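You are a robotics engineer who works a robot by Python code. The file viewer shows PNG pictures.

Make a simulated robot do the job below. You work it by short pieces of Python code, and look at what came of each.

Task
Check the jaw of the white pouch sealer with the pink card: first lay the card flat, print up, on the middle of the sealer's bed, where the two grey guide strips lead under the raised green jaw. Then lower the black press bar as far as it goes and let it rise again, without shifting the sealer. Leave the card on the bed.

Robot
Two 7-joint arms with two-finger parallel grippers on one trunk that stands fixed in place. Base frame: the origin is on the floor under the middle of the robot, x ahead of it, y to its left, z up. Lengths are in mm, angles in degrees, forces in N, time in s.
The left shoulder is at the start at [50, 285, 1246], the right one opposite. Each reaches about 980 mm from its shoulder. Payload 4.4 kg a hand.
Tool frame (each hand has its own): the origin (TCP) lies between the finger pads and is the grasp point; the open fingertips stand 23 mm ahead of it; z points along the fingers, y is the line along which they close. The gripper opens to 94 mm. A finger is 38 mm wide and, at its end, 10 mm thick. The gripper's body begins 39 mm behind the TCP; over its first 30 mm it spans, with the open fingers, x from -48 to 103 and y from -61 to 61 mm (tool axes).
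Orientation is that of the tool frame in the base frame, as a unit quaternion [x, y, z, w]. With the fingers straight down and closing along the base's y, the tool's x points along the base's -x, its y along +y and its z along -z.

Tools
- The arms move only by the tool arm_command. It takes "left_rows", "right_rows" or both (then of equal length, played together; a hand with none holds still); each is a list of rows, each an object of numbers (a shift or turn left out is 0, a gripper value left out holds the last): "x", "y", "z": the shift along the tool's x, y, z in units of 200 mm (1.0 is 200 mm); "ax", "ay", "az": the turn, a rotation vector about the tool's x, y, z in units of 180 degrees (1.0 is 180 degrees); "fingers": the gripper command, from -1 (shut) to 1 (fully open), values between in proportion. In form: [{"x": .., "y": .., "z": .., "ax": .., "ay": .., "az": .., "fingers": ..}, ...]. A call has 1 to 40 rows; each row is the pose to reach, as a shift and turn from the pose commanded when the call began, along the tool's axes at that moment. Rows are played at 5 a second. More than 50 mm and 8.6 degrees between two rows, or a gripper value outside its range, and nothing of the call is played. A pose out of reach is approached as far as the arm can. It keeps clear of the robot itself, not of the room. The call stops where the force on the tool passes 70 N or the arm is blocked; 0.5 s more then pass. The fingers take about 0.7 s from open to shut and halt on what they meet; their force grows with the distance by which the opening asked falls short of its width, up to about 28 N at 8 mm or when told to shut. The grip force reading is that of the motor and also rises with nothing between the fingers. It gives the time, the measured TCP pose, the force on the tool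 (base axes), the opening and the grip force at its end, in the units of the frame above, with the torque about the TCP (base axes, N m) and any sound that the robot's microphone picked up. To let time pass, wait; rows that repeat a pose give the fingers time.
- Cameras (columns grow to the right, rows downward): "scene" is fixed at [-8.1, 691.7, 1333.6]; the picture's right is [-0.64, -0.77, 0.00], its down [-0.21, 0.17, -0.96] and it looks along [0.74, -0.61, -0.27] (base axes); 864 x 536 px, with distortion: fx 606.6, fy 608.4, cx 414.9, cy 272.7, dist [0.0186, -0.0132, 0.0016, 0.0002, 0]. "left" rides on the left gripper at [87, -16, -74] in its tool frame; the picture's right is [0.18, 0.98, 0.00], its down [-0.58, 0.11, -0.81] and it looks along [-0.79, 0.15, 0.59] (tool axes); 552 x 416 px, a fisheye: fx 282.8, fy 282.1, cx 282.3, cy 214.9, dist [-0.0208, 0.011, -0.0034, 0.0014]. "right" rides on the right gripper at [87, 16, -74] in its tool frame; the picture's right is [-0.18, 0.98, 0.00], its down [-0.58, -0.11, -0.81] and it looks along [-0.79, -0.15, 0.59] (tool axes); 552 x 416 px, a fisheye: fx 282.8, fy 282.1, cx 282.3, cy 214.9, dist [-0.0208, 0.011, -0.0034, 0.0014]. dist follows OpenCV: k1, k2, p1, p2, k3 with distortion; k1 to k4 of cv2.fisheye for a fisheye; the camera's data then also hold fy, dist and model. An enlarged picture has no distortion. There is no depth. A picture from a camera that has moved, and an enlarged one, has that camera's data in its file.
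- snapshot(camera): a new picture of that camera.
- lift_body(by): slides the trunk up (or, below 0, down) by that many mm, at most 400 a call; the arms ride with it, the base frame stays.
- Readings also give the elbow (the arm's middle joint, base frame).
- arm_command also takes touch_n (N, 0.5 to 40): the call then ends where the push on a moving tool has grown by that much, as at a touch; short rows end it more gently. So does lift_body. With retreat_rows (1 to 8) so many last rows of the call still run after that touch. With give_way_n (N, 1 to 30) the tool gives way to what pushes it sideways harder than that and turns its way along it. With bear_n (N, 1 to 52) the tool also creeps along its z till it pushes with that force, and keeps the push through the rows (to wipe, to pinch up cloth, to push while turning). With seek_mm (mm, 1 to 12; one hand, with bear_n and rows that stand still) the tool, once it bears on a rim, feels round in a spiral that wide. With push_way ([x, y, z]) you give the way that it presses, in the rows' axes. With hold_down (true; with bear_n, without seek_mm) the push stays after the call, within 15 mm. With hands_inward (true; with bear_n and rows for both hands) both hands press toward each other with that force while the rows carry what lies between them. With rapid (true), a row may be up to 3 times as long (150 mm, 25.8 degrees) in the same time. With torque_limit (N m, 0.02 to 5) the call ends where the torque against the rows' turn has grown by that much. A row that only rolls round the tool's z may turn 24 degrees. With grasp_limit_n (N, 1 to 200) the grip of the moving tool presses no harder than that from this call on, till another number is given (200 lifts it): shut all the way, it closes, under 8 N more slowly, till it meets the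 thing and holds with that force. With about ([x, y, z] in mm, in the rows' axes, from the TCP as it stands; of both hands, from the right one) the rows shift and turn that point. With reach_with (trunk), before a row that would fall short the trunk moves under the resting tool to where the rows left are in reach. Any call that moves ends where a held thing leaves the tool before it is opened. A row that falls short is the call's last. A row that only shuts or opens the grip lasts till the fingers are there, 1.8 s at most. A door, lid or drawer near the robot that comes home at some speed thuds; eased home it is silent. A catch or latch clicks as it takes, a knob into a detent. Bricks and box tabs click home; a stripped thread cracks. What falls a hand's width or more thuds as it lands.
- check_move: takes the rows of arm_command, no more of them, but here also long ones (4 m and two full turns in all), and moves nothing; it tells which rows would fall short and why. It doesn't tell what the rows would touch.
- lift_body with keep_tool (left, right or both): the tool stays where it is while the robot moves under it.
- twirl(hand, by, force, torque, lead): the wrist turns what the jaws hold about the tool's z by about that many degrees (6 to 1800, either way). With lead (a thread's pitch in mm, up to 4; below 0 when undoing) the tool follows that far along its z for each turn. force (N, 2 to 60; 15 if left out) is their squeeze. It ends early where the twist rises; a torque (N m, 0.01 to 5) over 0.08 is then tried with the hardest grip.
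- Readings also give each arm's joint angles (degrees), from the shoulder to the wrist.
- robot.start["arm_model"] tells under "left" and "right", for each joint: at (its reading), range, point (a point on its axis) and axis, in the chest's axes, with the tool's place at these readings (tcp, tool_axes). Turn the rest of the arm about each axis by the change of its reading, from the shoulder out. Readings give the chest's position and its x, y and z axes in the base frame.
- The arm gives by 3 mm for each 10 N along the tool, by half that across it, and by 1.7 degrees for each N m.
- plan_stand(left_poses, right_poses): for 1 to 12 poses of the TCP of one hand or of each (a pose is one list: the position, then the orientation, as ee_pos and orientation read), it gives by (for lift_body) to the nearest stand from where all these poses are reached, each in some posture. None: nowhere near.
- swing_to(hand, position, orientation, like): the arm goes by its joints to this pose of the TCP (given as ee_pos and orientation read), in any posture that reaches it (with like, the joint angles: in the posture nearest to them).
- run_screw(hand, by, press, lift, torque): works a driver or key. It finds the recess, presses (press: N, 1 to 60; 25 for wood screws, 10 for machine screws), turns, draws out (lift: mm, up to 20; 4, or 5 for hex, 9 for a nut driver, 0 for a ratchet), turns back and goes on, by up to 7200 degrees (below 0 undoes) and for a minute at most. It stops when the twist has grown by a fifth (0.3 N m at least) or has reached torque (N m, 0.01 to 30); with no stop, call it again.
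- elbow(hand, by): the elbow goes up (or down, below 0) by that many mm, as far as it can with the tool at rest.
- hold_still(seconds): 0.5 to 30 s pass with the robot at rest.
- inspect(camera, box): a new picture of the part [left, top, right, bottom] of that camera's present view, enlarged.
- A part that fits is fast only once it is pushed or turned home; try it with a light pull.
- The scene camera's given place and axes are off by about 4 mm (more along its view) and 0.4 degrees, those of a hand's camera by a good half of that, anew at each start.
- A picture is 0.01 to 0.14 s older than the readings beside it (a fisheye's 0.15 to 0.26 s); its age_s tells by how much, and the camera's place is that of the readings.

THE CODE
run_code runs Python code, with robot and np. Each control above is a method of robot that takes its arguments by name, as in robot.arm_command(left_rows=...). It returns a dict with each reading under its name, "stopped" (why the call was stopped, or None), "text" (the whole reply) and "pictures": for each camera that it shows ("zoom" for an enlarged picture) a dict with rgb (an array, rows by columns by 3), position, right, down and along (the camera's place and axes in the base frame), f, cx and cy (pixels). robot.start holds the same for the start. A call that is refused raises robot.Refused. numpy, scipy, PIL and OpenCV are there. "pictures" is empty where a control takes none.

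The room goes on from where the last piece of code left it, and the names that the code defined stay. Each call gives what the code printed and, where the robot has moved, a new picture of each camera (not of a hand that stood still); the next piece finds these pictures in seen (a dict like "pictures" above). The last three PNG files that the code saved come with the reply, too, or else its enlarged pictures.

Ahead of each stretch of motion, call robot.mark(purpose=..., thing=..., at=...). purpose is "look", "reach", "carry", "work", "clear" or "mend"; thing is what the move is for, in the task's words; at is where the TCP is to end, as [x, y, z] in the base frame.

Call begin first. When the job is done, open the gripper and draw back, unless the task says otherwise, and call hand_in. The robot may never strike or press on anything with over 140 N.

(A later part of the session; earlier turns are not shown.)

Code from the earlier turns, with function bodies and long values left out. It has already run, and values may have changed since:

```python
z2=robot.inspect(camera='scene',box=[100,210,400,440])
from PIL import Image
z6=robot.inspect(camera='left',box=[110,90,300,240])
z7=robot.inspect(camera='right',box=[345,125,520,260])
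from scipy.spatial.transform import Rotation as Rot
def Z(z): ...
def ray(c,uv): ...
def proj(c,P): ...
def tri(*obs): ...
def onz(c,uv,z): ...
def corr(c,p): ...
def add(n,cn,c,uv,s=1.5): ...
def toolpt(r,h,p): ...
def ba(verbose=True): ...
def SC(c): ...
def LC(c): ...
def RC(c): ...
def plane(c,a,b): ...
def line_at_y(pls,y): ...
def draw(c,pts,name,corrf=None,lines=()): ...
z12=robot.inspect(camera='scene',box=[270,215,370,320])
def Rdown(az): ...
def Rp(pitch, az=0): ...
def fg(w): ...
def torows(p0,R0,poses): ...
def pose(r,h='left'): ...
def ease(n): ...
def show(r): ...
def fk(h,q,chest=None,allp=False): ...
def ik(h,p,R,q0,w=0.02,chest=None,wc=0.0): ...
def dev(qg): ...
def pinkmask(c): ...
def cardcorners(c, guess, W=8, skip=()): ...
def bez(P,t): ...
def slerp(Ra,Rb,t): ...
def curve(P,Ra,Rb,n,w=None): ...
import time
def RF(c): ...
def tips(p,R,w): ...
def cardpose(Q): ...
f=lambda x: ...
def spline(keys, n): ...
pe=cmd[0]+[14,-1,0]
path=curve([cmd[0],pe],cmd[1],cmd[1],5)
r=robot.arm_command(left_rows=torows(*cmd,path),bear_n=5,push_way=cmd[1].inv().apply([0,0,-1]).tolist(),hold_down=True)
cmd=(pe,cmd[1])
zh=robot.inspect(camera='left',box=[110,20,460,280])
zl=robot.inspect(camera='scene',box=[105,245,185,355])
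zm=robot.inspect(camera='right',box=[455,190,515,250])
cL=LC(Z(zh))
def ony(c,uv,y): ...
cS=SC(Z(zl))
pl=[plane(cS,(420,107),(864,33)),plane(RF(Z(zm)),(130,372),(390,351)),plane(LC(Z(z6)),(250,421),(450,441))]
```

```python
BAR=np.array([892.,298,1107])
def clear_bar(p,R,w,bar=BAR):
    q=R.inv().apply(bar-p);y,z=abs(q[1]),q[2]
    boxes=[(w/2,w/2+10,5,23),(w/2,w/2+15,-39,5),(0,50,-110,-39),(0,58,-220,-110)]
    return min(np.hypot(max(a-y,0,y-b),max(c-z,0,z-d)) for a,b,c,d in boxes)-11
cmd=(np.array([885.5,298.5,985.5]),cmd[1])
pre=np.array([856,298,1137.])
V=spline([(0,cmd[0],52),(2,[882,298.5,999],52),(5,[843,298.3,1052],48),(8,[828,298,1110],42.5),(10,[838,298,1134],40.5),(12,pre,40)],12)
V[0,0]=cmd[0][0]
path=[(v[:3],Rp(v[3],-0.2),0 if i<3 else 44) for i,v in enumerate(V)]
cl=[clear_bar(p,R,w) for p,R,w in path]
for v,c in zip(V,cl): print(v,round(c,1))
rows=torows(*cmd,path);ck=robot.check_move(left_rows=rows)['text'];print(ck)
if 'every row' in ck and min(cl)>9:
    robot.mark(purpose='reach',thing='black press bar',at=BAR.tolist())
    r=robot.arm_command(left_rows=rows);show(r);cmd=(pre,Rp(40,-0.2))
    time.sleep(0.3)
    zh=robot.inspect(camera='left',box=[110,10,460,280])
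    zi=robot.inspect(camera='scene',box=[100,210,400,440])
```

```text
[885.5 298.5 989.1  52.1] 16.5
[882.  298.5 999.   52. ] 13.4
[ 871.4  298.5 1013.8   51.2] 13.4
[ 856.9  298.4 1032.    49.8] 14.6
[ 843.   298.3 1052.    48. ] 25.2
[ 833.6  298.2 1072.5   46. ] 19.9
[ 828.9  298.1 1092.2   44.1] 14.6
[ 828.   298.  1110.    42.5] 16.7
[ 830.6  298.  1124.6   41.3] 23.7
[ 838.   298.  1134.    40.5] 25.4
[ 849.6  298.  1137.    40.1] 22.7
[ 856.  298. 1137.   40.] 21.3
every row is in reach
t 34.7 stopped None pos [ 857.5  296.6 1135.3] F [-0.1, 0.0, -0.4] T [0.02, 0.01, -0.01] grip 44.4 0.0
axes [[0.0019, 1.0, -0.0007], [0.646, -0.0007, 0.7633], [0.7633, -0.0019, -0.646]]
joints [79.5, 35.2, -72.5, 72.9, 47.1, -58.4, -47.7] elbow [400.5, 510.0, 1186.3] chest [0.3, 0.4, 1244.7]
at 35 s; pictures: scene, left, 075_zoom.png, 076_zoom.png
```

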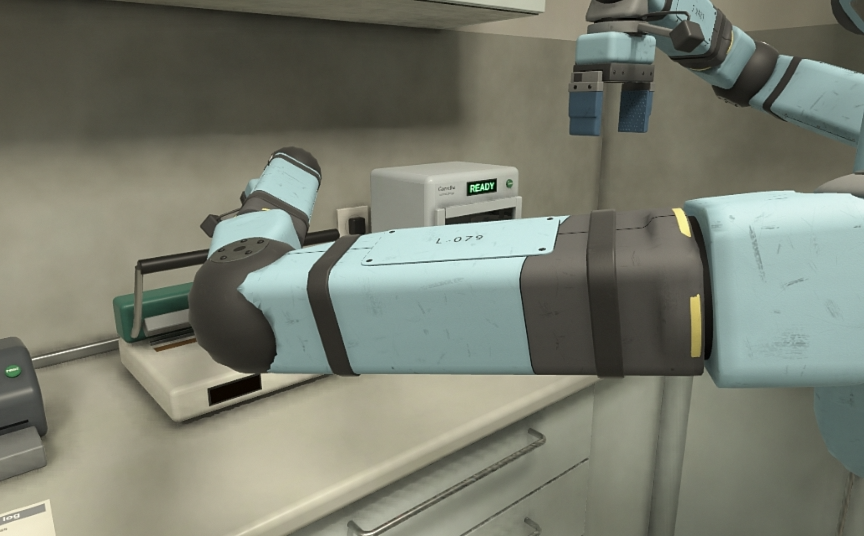

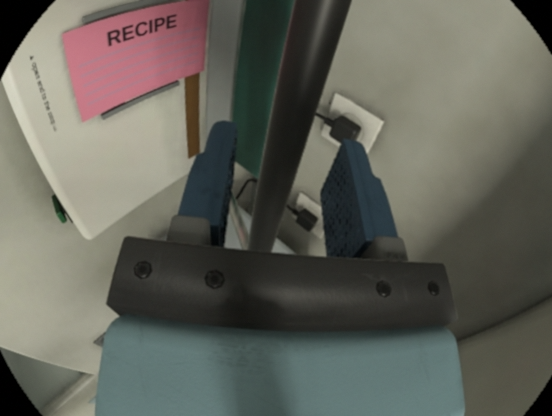

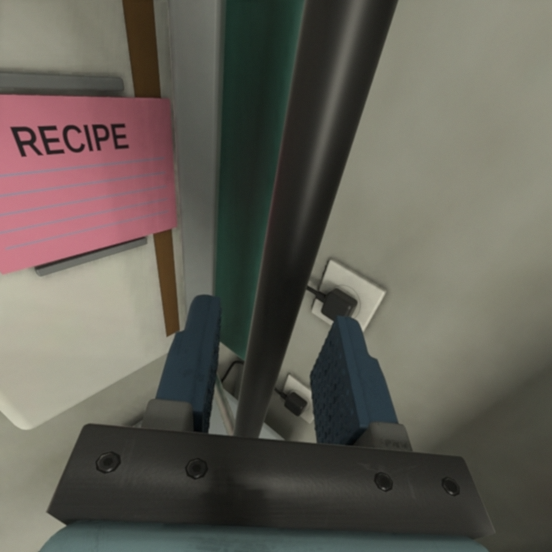

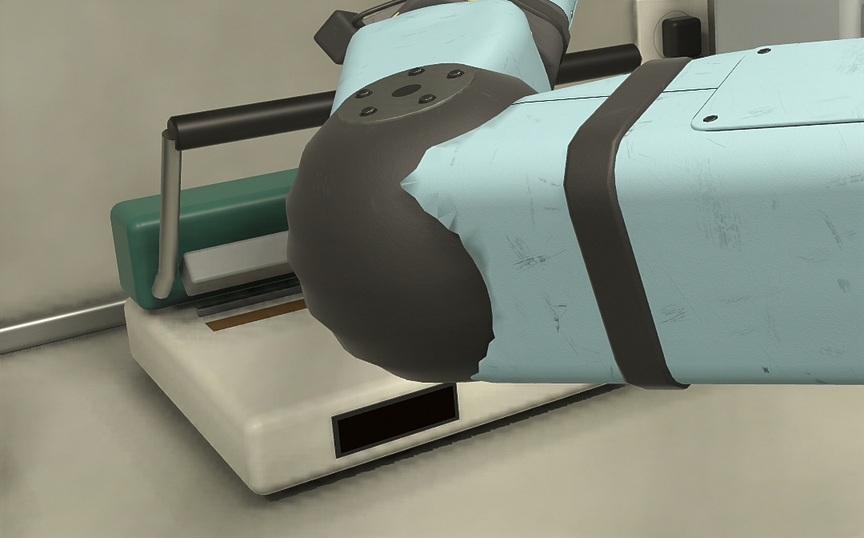

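```python
cL=LC(Z(zh))
n1,d1=plane(cL,(304,0),(233,432));n2,d2=plane(cL,(397,0),(259,435));nm=(n1+n2)/np.linalg.norm(n1+n2)
pl=[(nm,nm@cL['position']),plane(SC(Z(z2)),(180,132),(632,58))]
b,_=line_at_y(pl,320);print('bar',b,'radius',n1@[b[0],320,b[1]]-d1)
PIV=np.array([973.,298,979]);BAR=np.array([b[0],298,b[1]])
def barat(a,PIV_=None):
    pv=PIV if PIV_ is None else PIV_
    return pv+Rot.from_euler('y',-a,degrees=True).apply(BAR-pv)
def presspose(a):
    R=Rp(40-0.6*a,-0.2);return barat(a)-R.apply([0,11,2]),R
print(barat(0),barat(33))
if np.linalg.norm(BAR-[892,298,1107])<5:
    p1,R1=presspose(0);p1=p1+R1.apply([0,6,0])
    path=curve([cmd[0],p1],cmd[1],R1,4)
    r=robot.arm_command(left_rows=torows(*cmd,path));show(r);cmd=(p1,R1)
    robot.mark(purpose='work',thing='black press bar',at=presspose(33)[0].tolist())
    path=[presspose(a) for a in np.linspace(0,18,11)]
    r=robot.arm_command(left_rows=torows(*cmd,path),touch_n=18);show(r);print(r['text'][-300:])
    if r['stopped'] is None: cmd=path[-1]
    time.sleep(0.3)
    zh=robot.inspect(camera='left',box=[110,10,460,280])
    zl2=robot.inspect(camera='scene',box=[105,245,185,355])
    zg=robot.inspect(camera='right',box=[345,125,520,260])
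```

```text
bar [ 899.9 1105.1] radius -11.286738662691505
[ 899.9  298.  1105.1] [ 843.  298. 1045.]
at 35 s; pictures: none, as the robot has not moved
```

```python
import json
def load(n):
    d=json.load(open(f'pics/{n}.json'));d={k:(np.array(v) if isinstance(v,list) else v) for k,v in d.items()};d['rgb']=np.array(Image.open(f'pics/{n}.png').convert('RGB'));return d
c35=load('035_zoom');c41=load('041_zoom');c55=load('055_zoom');print({k:v for k,v in c35.items() if k!='rgb'})
pls=pl+[plane(LC(c35),(529,0),(441,207)),plane(LC(c41),(540,0),(445,206)),plane(RF(Z(zm)),(130,372),(390,351)),plane(LC(Z(z6)),(250,421),(450,441)),plane(LC(c55),(552,452),(478,542))]
for y in(200,298,400): print(y,line_at_y(pls,y),line_at_y(pls[:-1],y))
print('right bend',tri((LC(c35),(316,164)),(RC(Z(z7)),(40,360)),(SC(Z(z12)),(452,352))))
print('right bar end',tri((LC(c35),(440,209)),(LC(c41),(444,208)),(SC(Z(z12)),(520,100))))
```

```text
{'position': array([366.5, 360.8, 884.7]), 'right': array([-0. ,  0.2,  1. ]), 'down': array([-0.7, -0.7,  0.1]), 'along': array([ 0.7, -0.7,  0.1]), 'f': 592.3, 'cx': 253.8, 'cy': 421.5, 'age_s': 0.187}
200 (array([ 895.1, 1106.9]), array([ 1.2, -0.9,  8.1, -0.5,  1.9,  0.1, -6.4])) (array([ 890.9, 1108.7]), array([ 1.8, -1.6,  4.7, -3.9,  1.6, -0.8]))
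298 (array([ 893.4, 1107.5]), array([ 1.4, -0.8,  6.3, -2.1,  1.4,  0.3, -3.4])) (array([ 891.2, 1108.4]), array([ 1.7, -1.2,  4.5, -3.9,  1.2, -0.2]))
400 (array([ 891.6, 1108.1]), array([ 1.6, -0.7,  4.3, -3.8,  0.8,  0.5, -0.2])) (array([ 891.5, 1108.2]), array([ 1.6, -0.7,  4.2, -3.9,  0.8,  0.5]))
right bend (array([948.3, 127.8, 999.8]), [1.7, 3.2, 2.2])
right bar end (array([ 887.4,  132.8, 1107.8]), [4.5, 4.5, 0.3])
at 35 s; pictures: none, as the robot has not moved
```

```python
BAR=np.array([893.,298,1108]);PIV=np.array([975.,298,979])
p1,R1=presspose(0);p1=p1+R1.apply([0,6,0])
path=curve([cmd[0],p1],cmd[1],R1,4)
r=robot.arm_command(left_rows=torows(*cmd,path));show(r);cmd=(p1,R1)
if r['stopped'] is None and np.linalg.norm(r['left_force'])<4:
    robot.mark(purpose='work',thing='black press bar',at=presspose(33)[0].tolist())
    path=[presspose(a) for a in np.linspace(0,18,11)]
    r=robot.arm_command(left_rows=torows(*cmd,path),touch_n=18);show(r);print(r['text'][-300:])
    if r['stopped'] is None: cmd=path[-1]
    time.sleep(0.3)
    zh=robot.inspect(camera='left',box=[110,10,460,280])
    zl2=robot.inspect(camera='scene',box=[105,245,185,355])
    zg=robot.inspect(camera='right',box=[345,125,520,260])
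```

```text
t 36.0 stopped None pos [ 888.3  298.5 1102.8] F [-0.1, -0.6, -0.6] T [-0.02, -0.02, 0.0] grip 44.4 0.1
axes [[0.0019, 1.0, -0.0007], [0.646, -0.0007, 0.7633], [0.7633, -0.0019, -0.646]]
joints [78.1, 31.2, -72.7, 64.3, 47.0, -53.6, -50.8] elbow [413.3, 486.2, 1175.4] chest [0.2, 0.4, 1244.7]
t 38.6 stopped None pos [ 851.3  297.6 1067.1] F [1.4, -0.1, 2.1] T [-0.02, 0.0, 0.03] grip 44.8 1.4
axes [[0.0014, 1.0, -0.0024], [0.4876, 0.0014, 0.8731], [0.8731, -0.0024, -0.4876]]
joints [71.0, 37.3, -72.9, 77.1, 28.3, -47.1, -34.6] elbow [378.5, 523.4, 1140.3] chest [-0.3, -0.1, 1245.7]
.7, 104.0, -68.6, 104.3, -85.9]
right_elbow: [442.0, -376.2, 1372.8]
left joints allow a turn about the tool's z of: [190.0, -280.0]
trunk travel left (down, up): [-325.0, 238.0]
chest position: [-0.3, -0.1, 1245.7]
chest axes: [[1.0, -0.0001, 0.0001], [0.0001, 1.0, 0.0001], [-0.0001, -0.0001, 1.0]]
at 39 s; pictures: scene, left, 080_zoom.png, 081_zoom.png, 082_zoom.png
```

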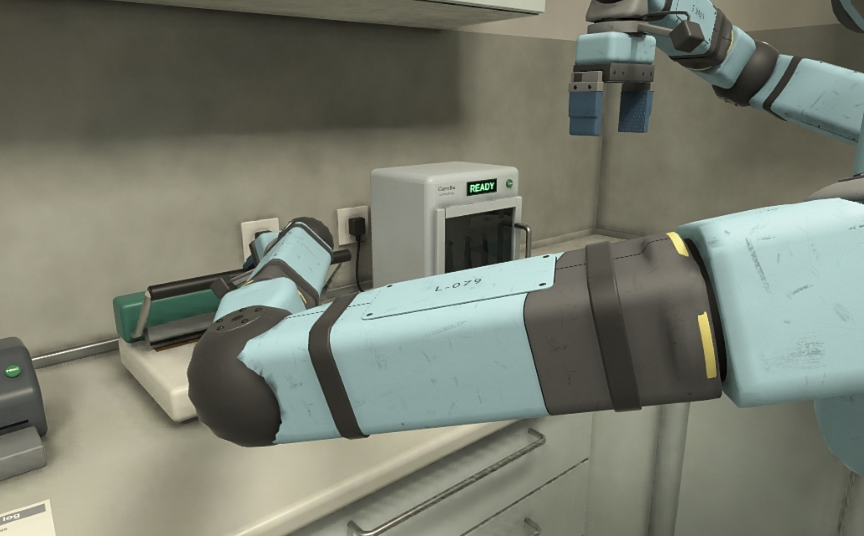

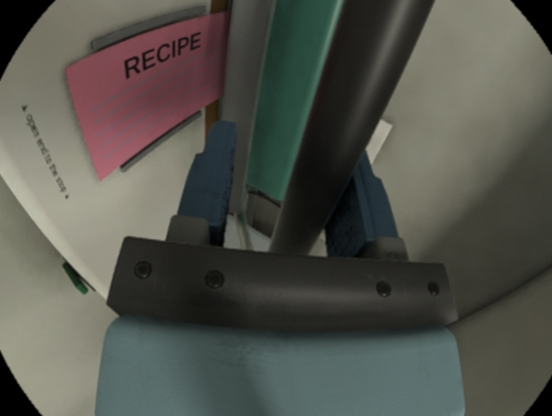

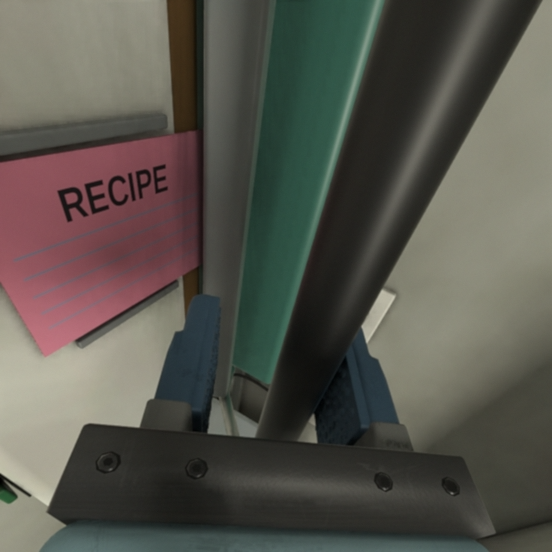

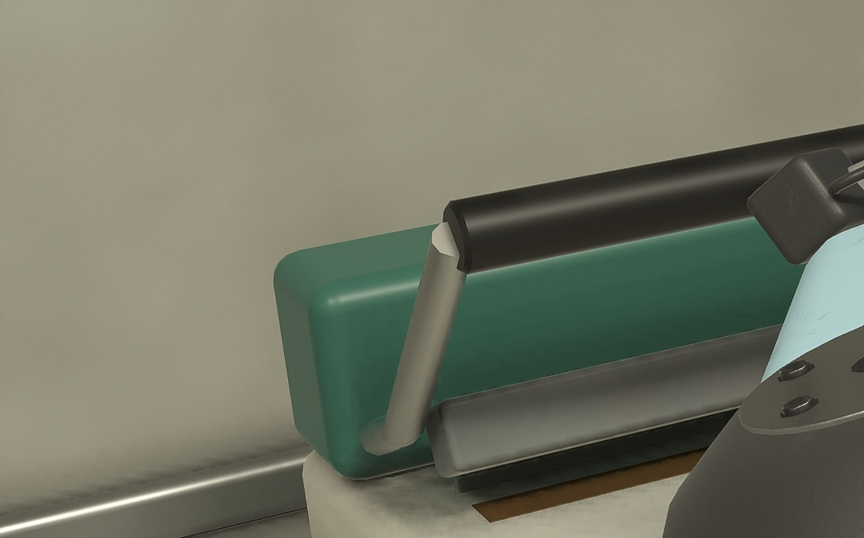

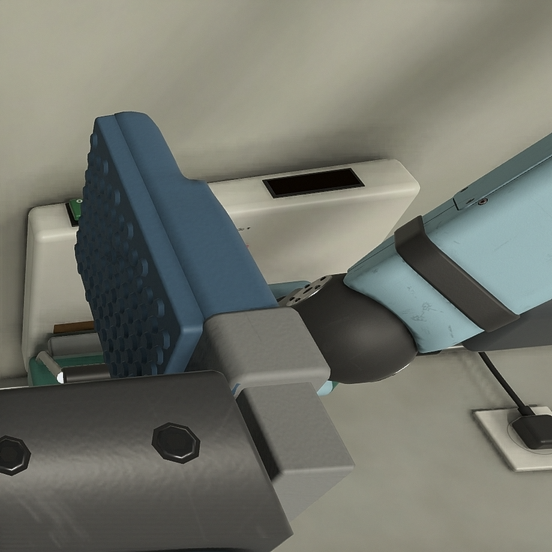

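```python
angs=np.r_[np.arange(19.6,27,1.6),np.arange(27,43,0.8)]
path=[presspose(a) for a in angs]
r=robot.arm_command(left_rows=torows(*cmd,path),touch_n=9);show(r);print(r['text'][-300:])
p,R=pose(r);aa=np.linspace(18,44,261);aend=aa[np.argmin([np.linalg.norm(presspose(a)[0]-p) for a in aa])];print('angle',aend)
zh=robot.inspect(camera='left',box=[150,0,310,150])
zl2=robot.inspect(camera='scene',box=[105,245,185,355])
zg=robot.inspect(camera='right',box=[345,125,520,260])
```

```text
t 43.9 stopped stopped in row 24 (left hand): the force on the tool changed by as much as was asked; the commanded pose now lies on the row's line, as far along as the tool got pos [ 826.2  296.8 1019.6] F [3.0, -0.2, 4.2] T [0.1, 0.04, -0.06] grip 45.2 1.7
axes [[0.0059, 1.0, -0.0008], [0.2694, -0.0008, 0.963], [0.963, -0.0059, -0.2694]]
joints [59.1, 38.6, -67.1, 81.6, -0.7, -40.3, -17.2] elbow [343.6, 532.8, 1078.4] chest [-0.5, -0.2, 1245.6]
6.0, 237.0]
chest position: [-0.5, -0.2, 1245.6]
chest axes: [[1.0, 0.0, 0.0003], [0.0, 1.0, 0.0003], [-0.0003, -0.0003, 1.0]]
heard: thud
stopped in row 24 (left hand): the force on the tool changed by as much as was asked; the commanded pose now lies on the row's line, as far along as the tool got
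angle 38.2
at 44 s; pictures: scene, left, 085_zoom.png, 086_zoom.png, 087_zoom.png
```

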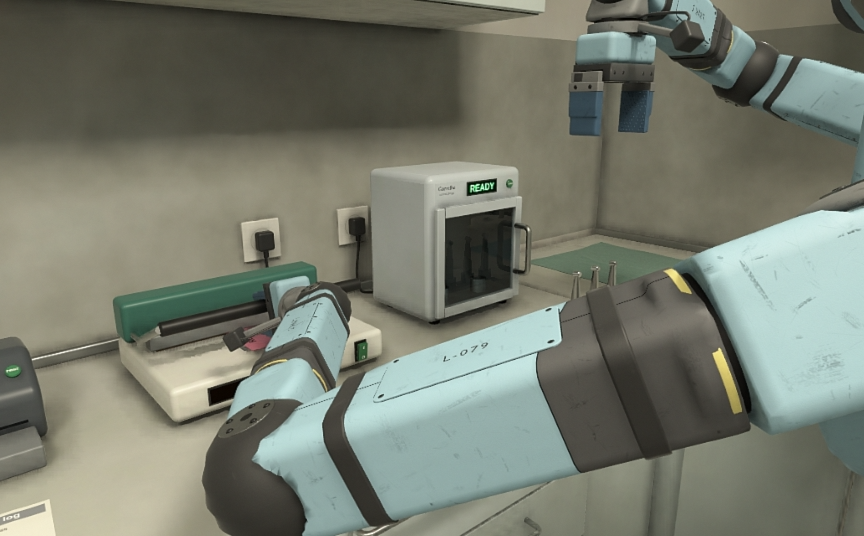

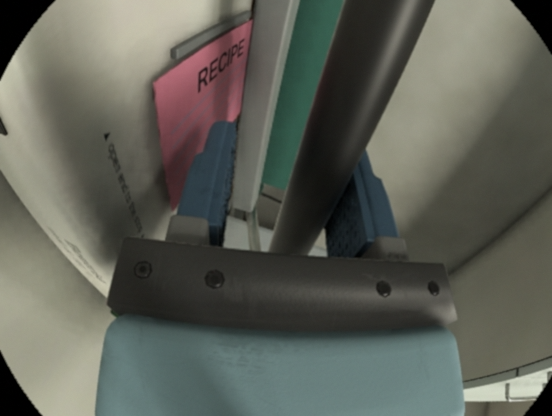

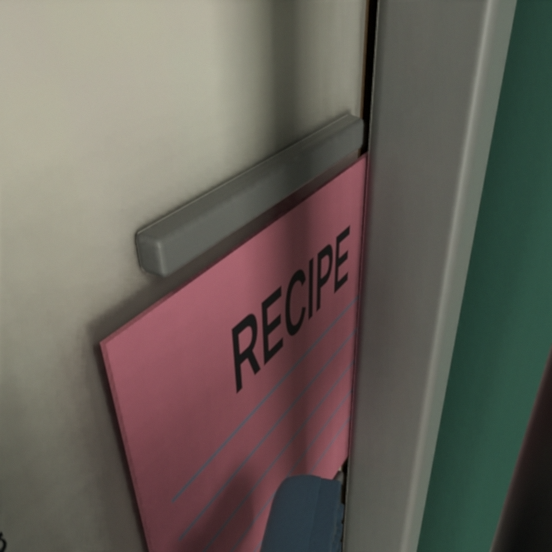

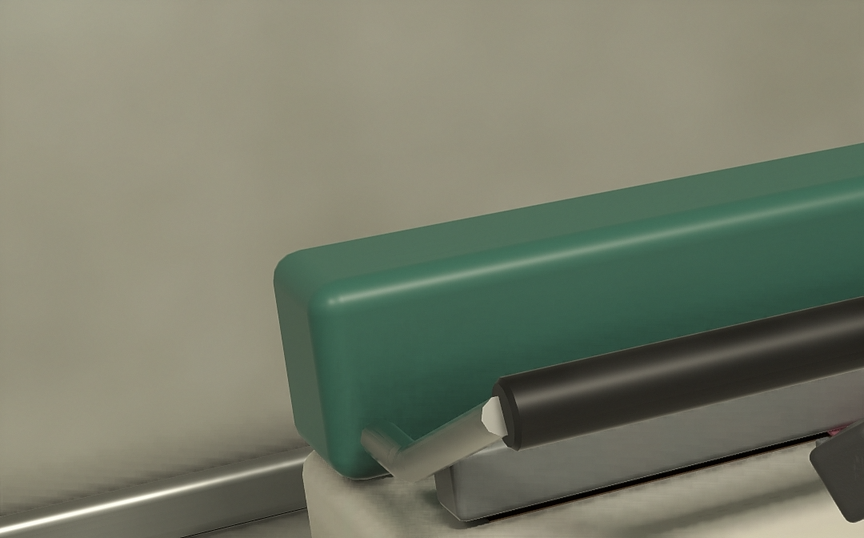

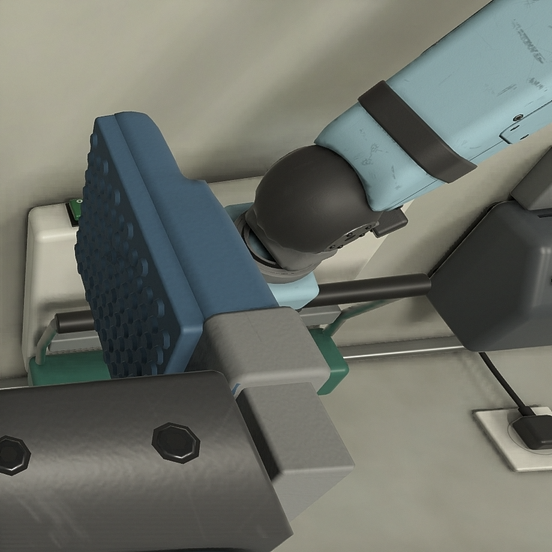

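```python
p,R=pose(r);cmd=(p+[-0.3,1,-0.7],R)
robot.mark(purpose='work',thing='black press bar',at=p1.tolist())
path=[]
for t in ease(12):
    a=aend*(1-t)+(-2.5)*t;pp,RR=presspose(a)
    path.append((pp+(cmd[0]-presspose(aend)[0])*(1-t),slerp(R,presspose(-2.5)[1],t)))
r=robot.arm_command(left_rows=torows(*cmd,path));show(r);print(r['text'][-200:]);cmd=path[-1]
time.sleep(0.3)
zl2=robot.inspect(camera='scene',box=[105,245,185,355])
```

```text
t 46.8 stopped None pos [ 890.3  298.3 1103.6] F [0.8, -0.2, 0.7] T [0.01, 0.01, 0.04] grip 44.2 0.0
axes [[0.0027, 1.0, 0.0043], [0.6632, -0.005, 0.7484], [0.7484, 0.0008, -0.6632]]
joints [78.4, 30.5, -72.5, 63.0, 48.2, -54.6, -52.4] elbow [415.0, 481.2, 1174.4] chest [-0.1, -0.1, 1245.6]
 about the tool's z of: [130.0, -290.0]
trunk travel left (down, up): [-326.0, 237.0]
chest position: [-0.1, -0.1, 1245.6]
chest axes: [[1.0, 0.0, -0.0001], [0.0, 1.0, 0.0001], [0.0001, -0.0001, 1.0]]
at 47 s; pictures: scene, left, 090_zoom.png
```

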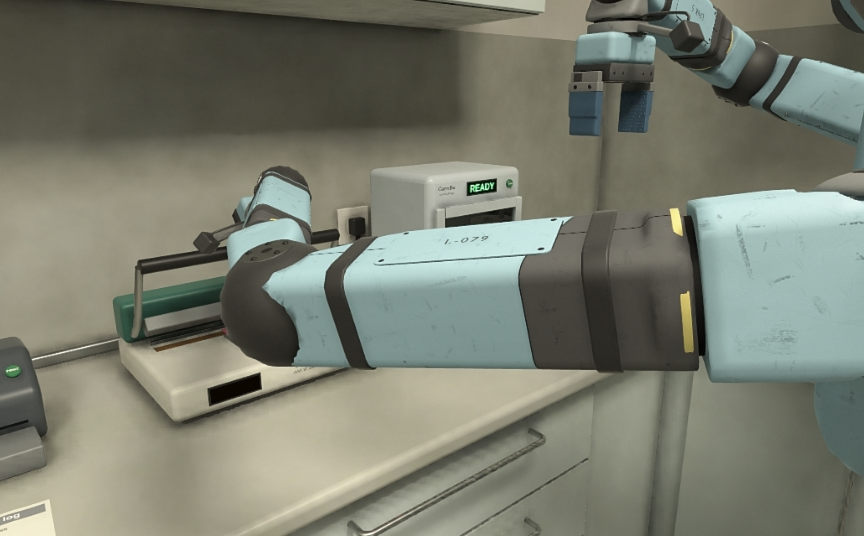

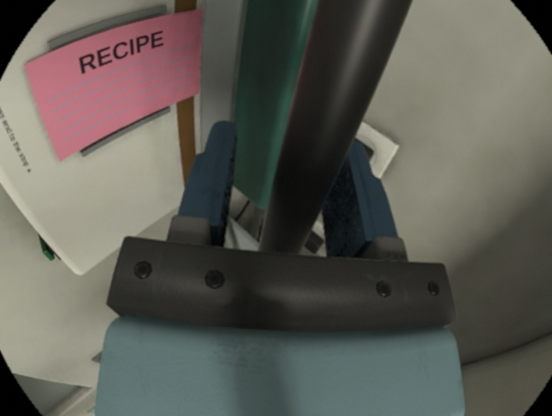

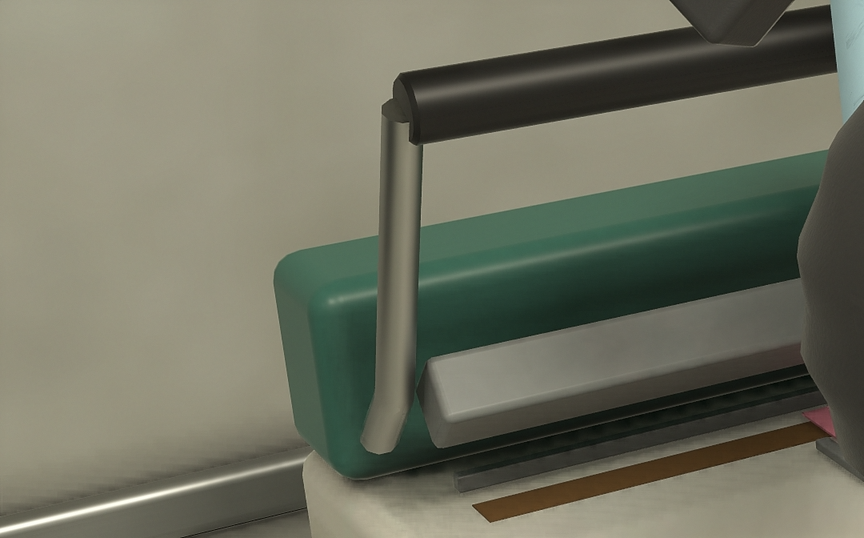

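```python
pe=np.array([740,298,1180.])
robot.mark(purpose='clear',thing='black press bar',at=pe.tolist())
path=curve([cmd[0],cmd[0]+cmd[1].apply([0,0,-95]),pe],cmd[1],cmd[1],7,w=94)
r=robot.arm_command(left_rows=torows(*cmd,path));show(r);print(r['text'][-150:])
time.sleep(0.3)
zh=robot.inspect(camera='left',box=[110,0,400,230])
zi=robot.inspect(camera='scene',box=[100,210,400,440])
zg=robot.inspect(camera='right',box=[345,125,520,260])
```

```text
t 48.5 stopped None pos [ 740.8  298.1 1178. ] F [0.3, -0.3, -0.6] T [0.01, -0.04, 0.02] grip 93.7 0.1
axes [[0.0021, 1.0, 0.0056], [0.6623, -0.0056, 0.7492], [0.7493, 0.0021, -0.6623]]
joints [80.9, 47.1, -71.8, 97.6, 48.2, -70.0, -38.6] elbow [348.2, 583.1, 1203.5] chest [-0.2, 0.3, 1244.3]
vel left (down, up): [-326.0, 237.0]
chest position: [-0.2, 0.3, 1244.3]
chest axes: [[1.0, 0.0, 0.0001], [0.0, 1.0, -0.0001], [-0.0001, 0.0001, 1.0]]
at 48 s; pictures: scene, left, 093_zoom.png, 094_zoom.png, 095_zoom.png
```

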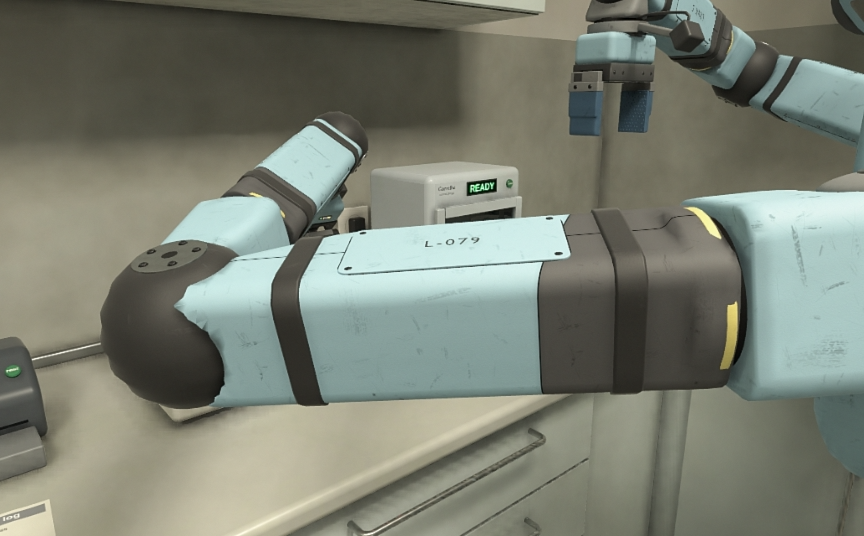

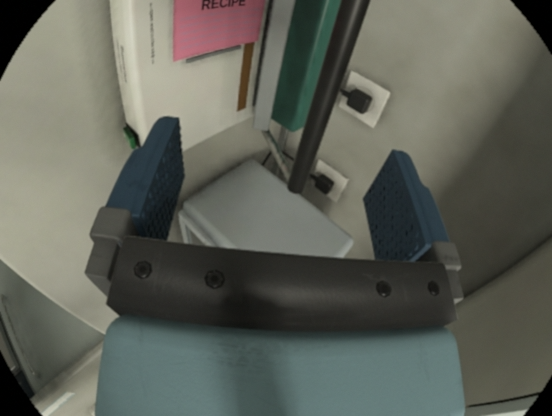

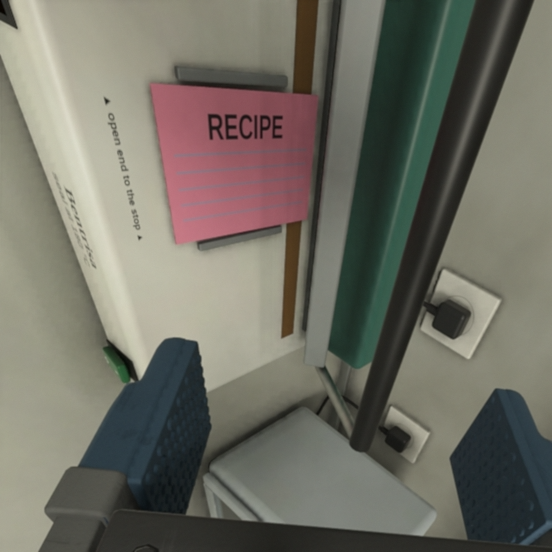

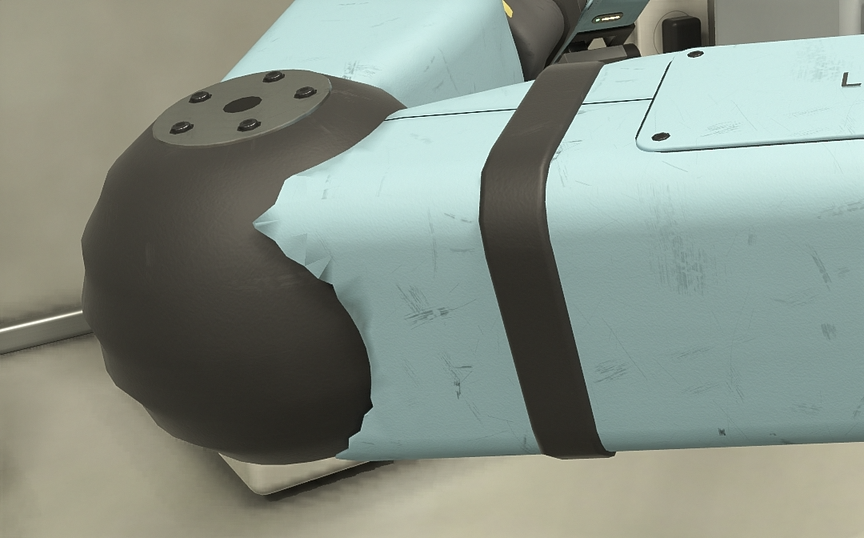

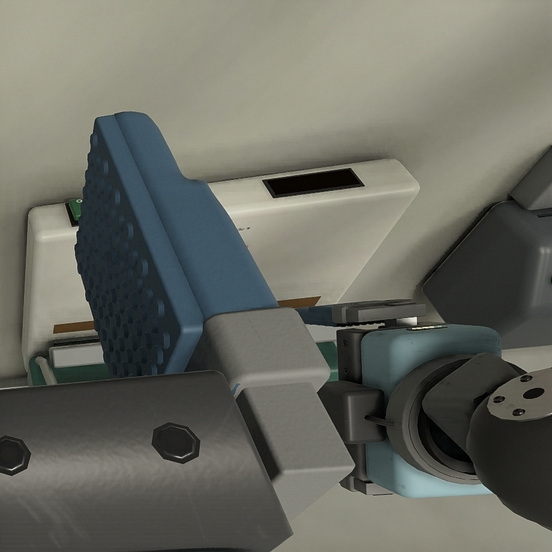

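Request:
hand_in()

```text
Handed in.
```

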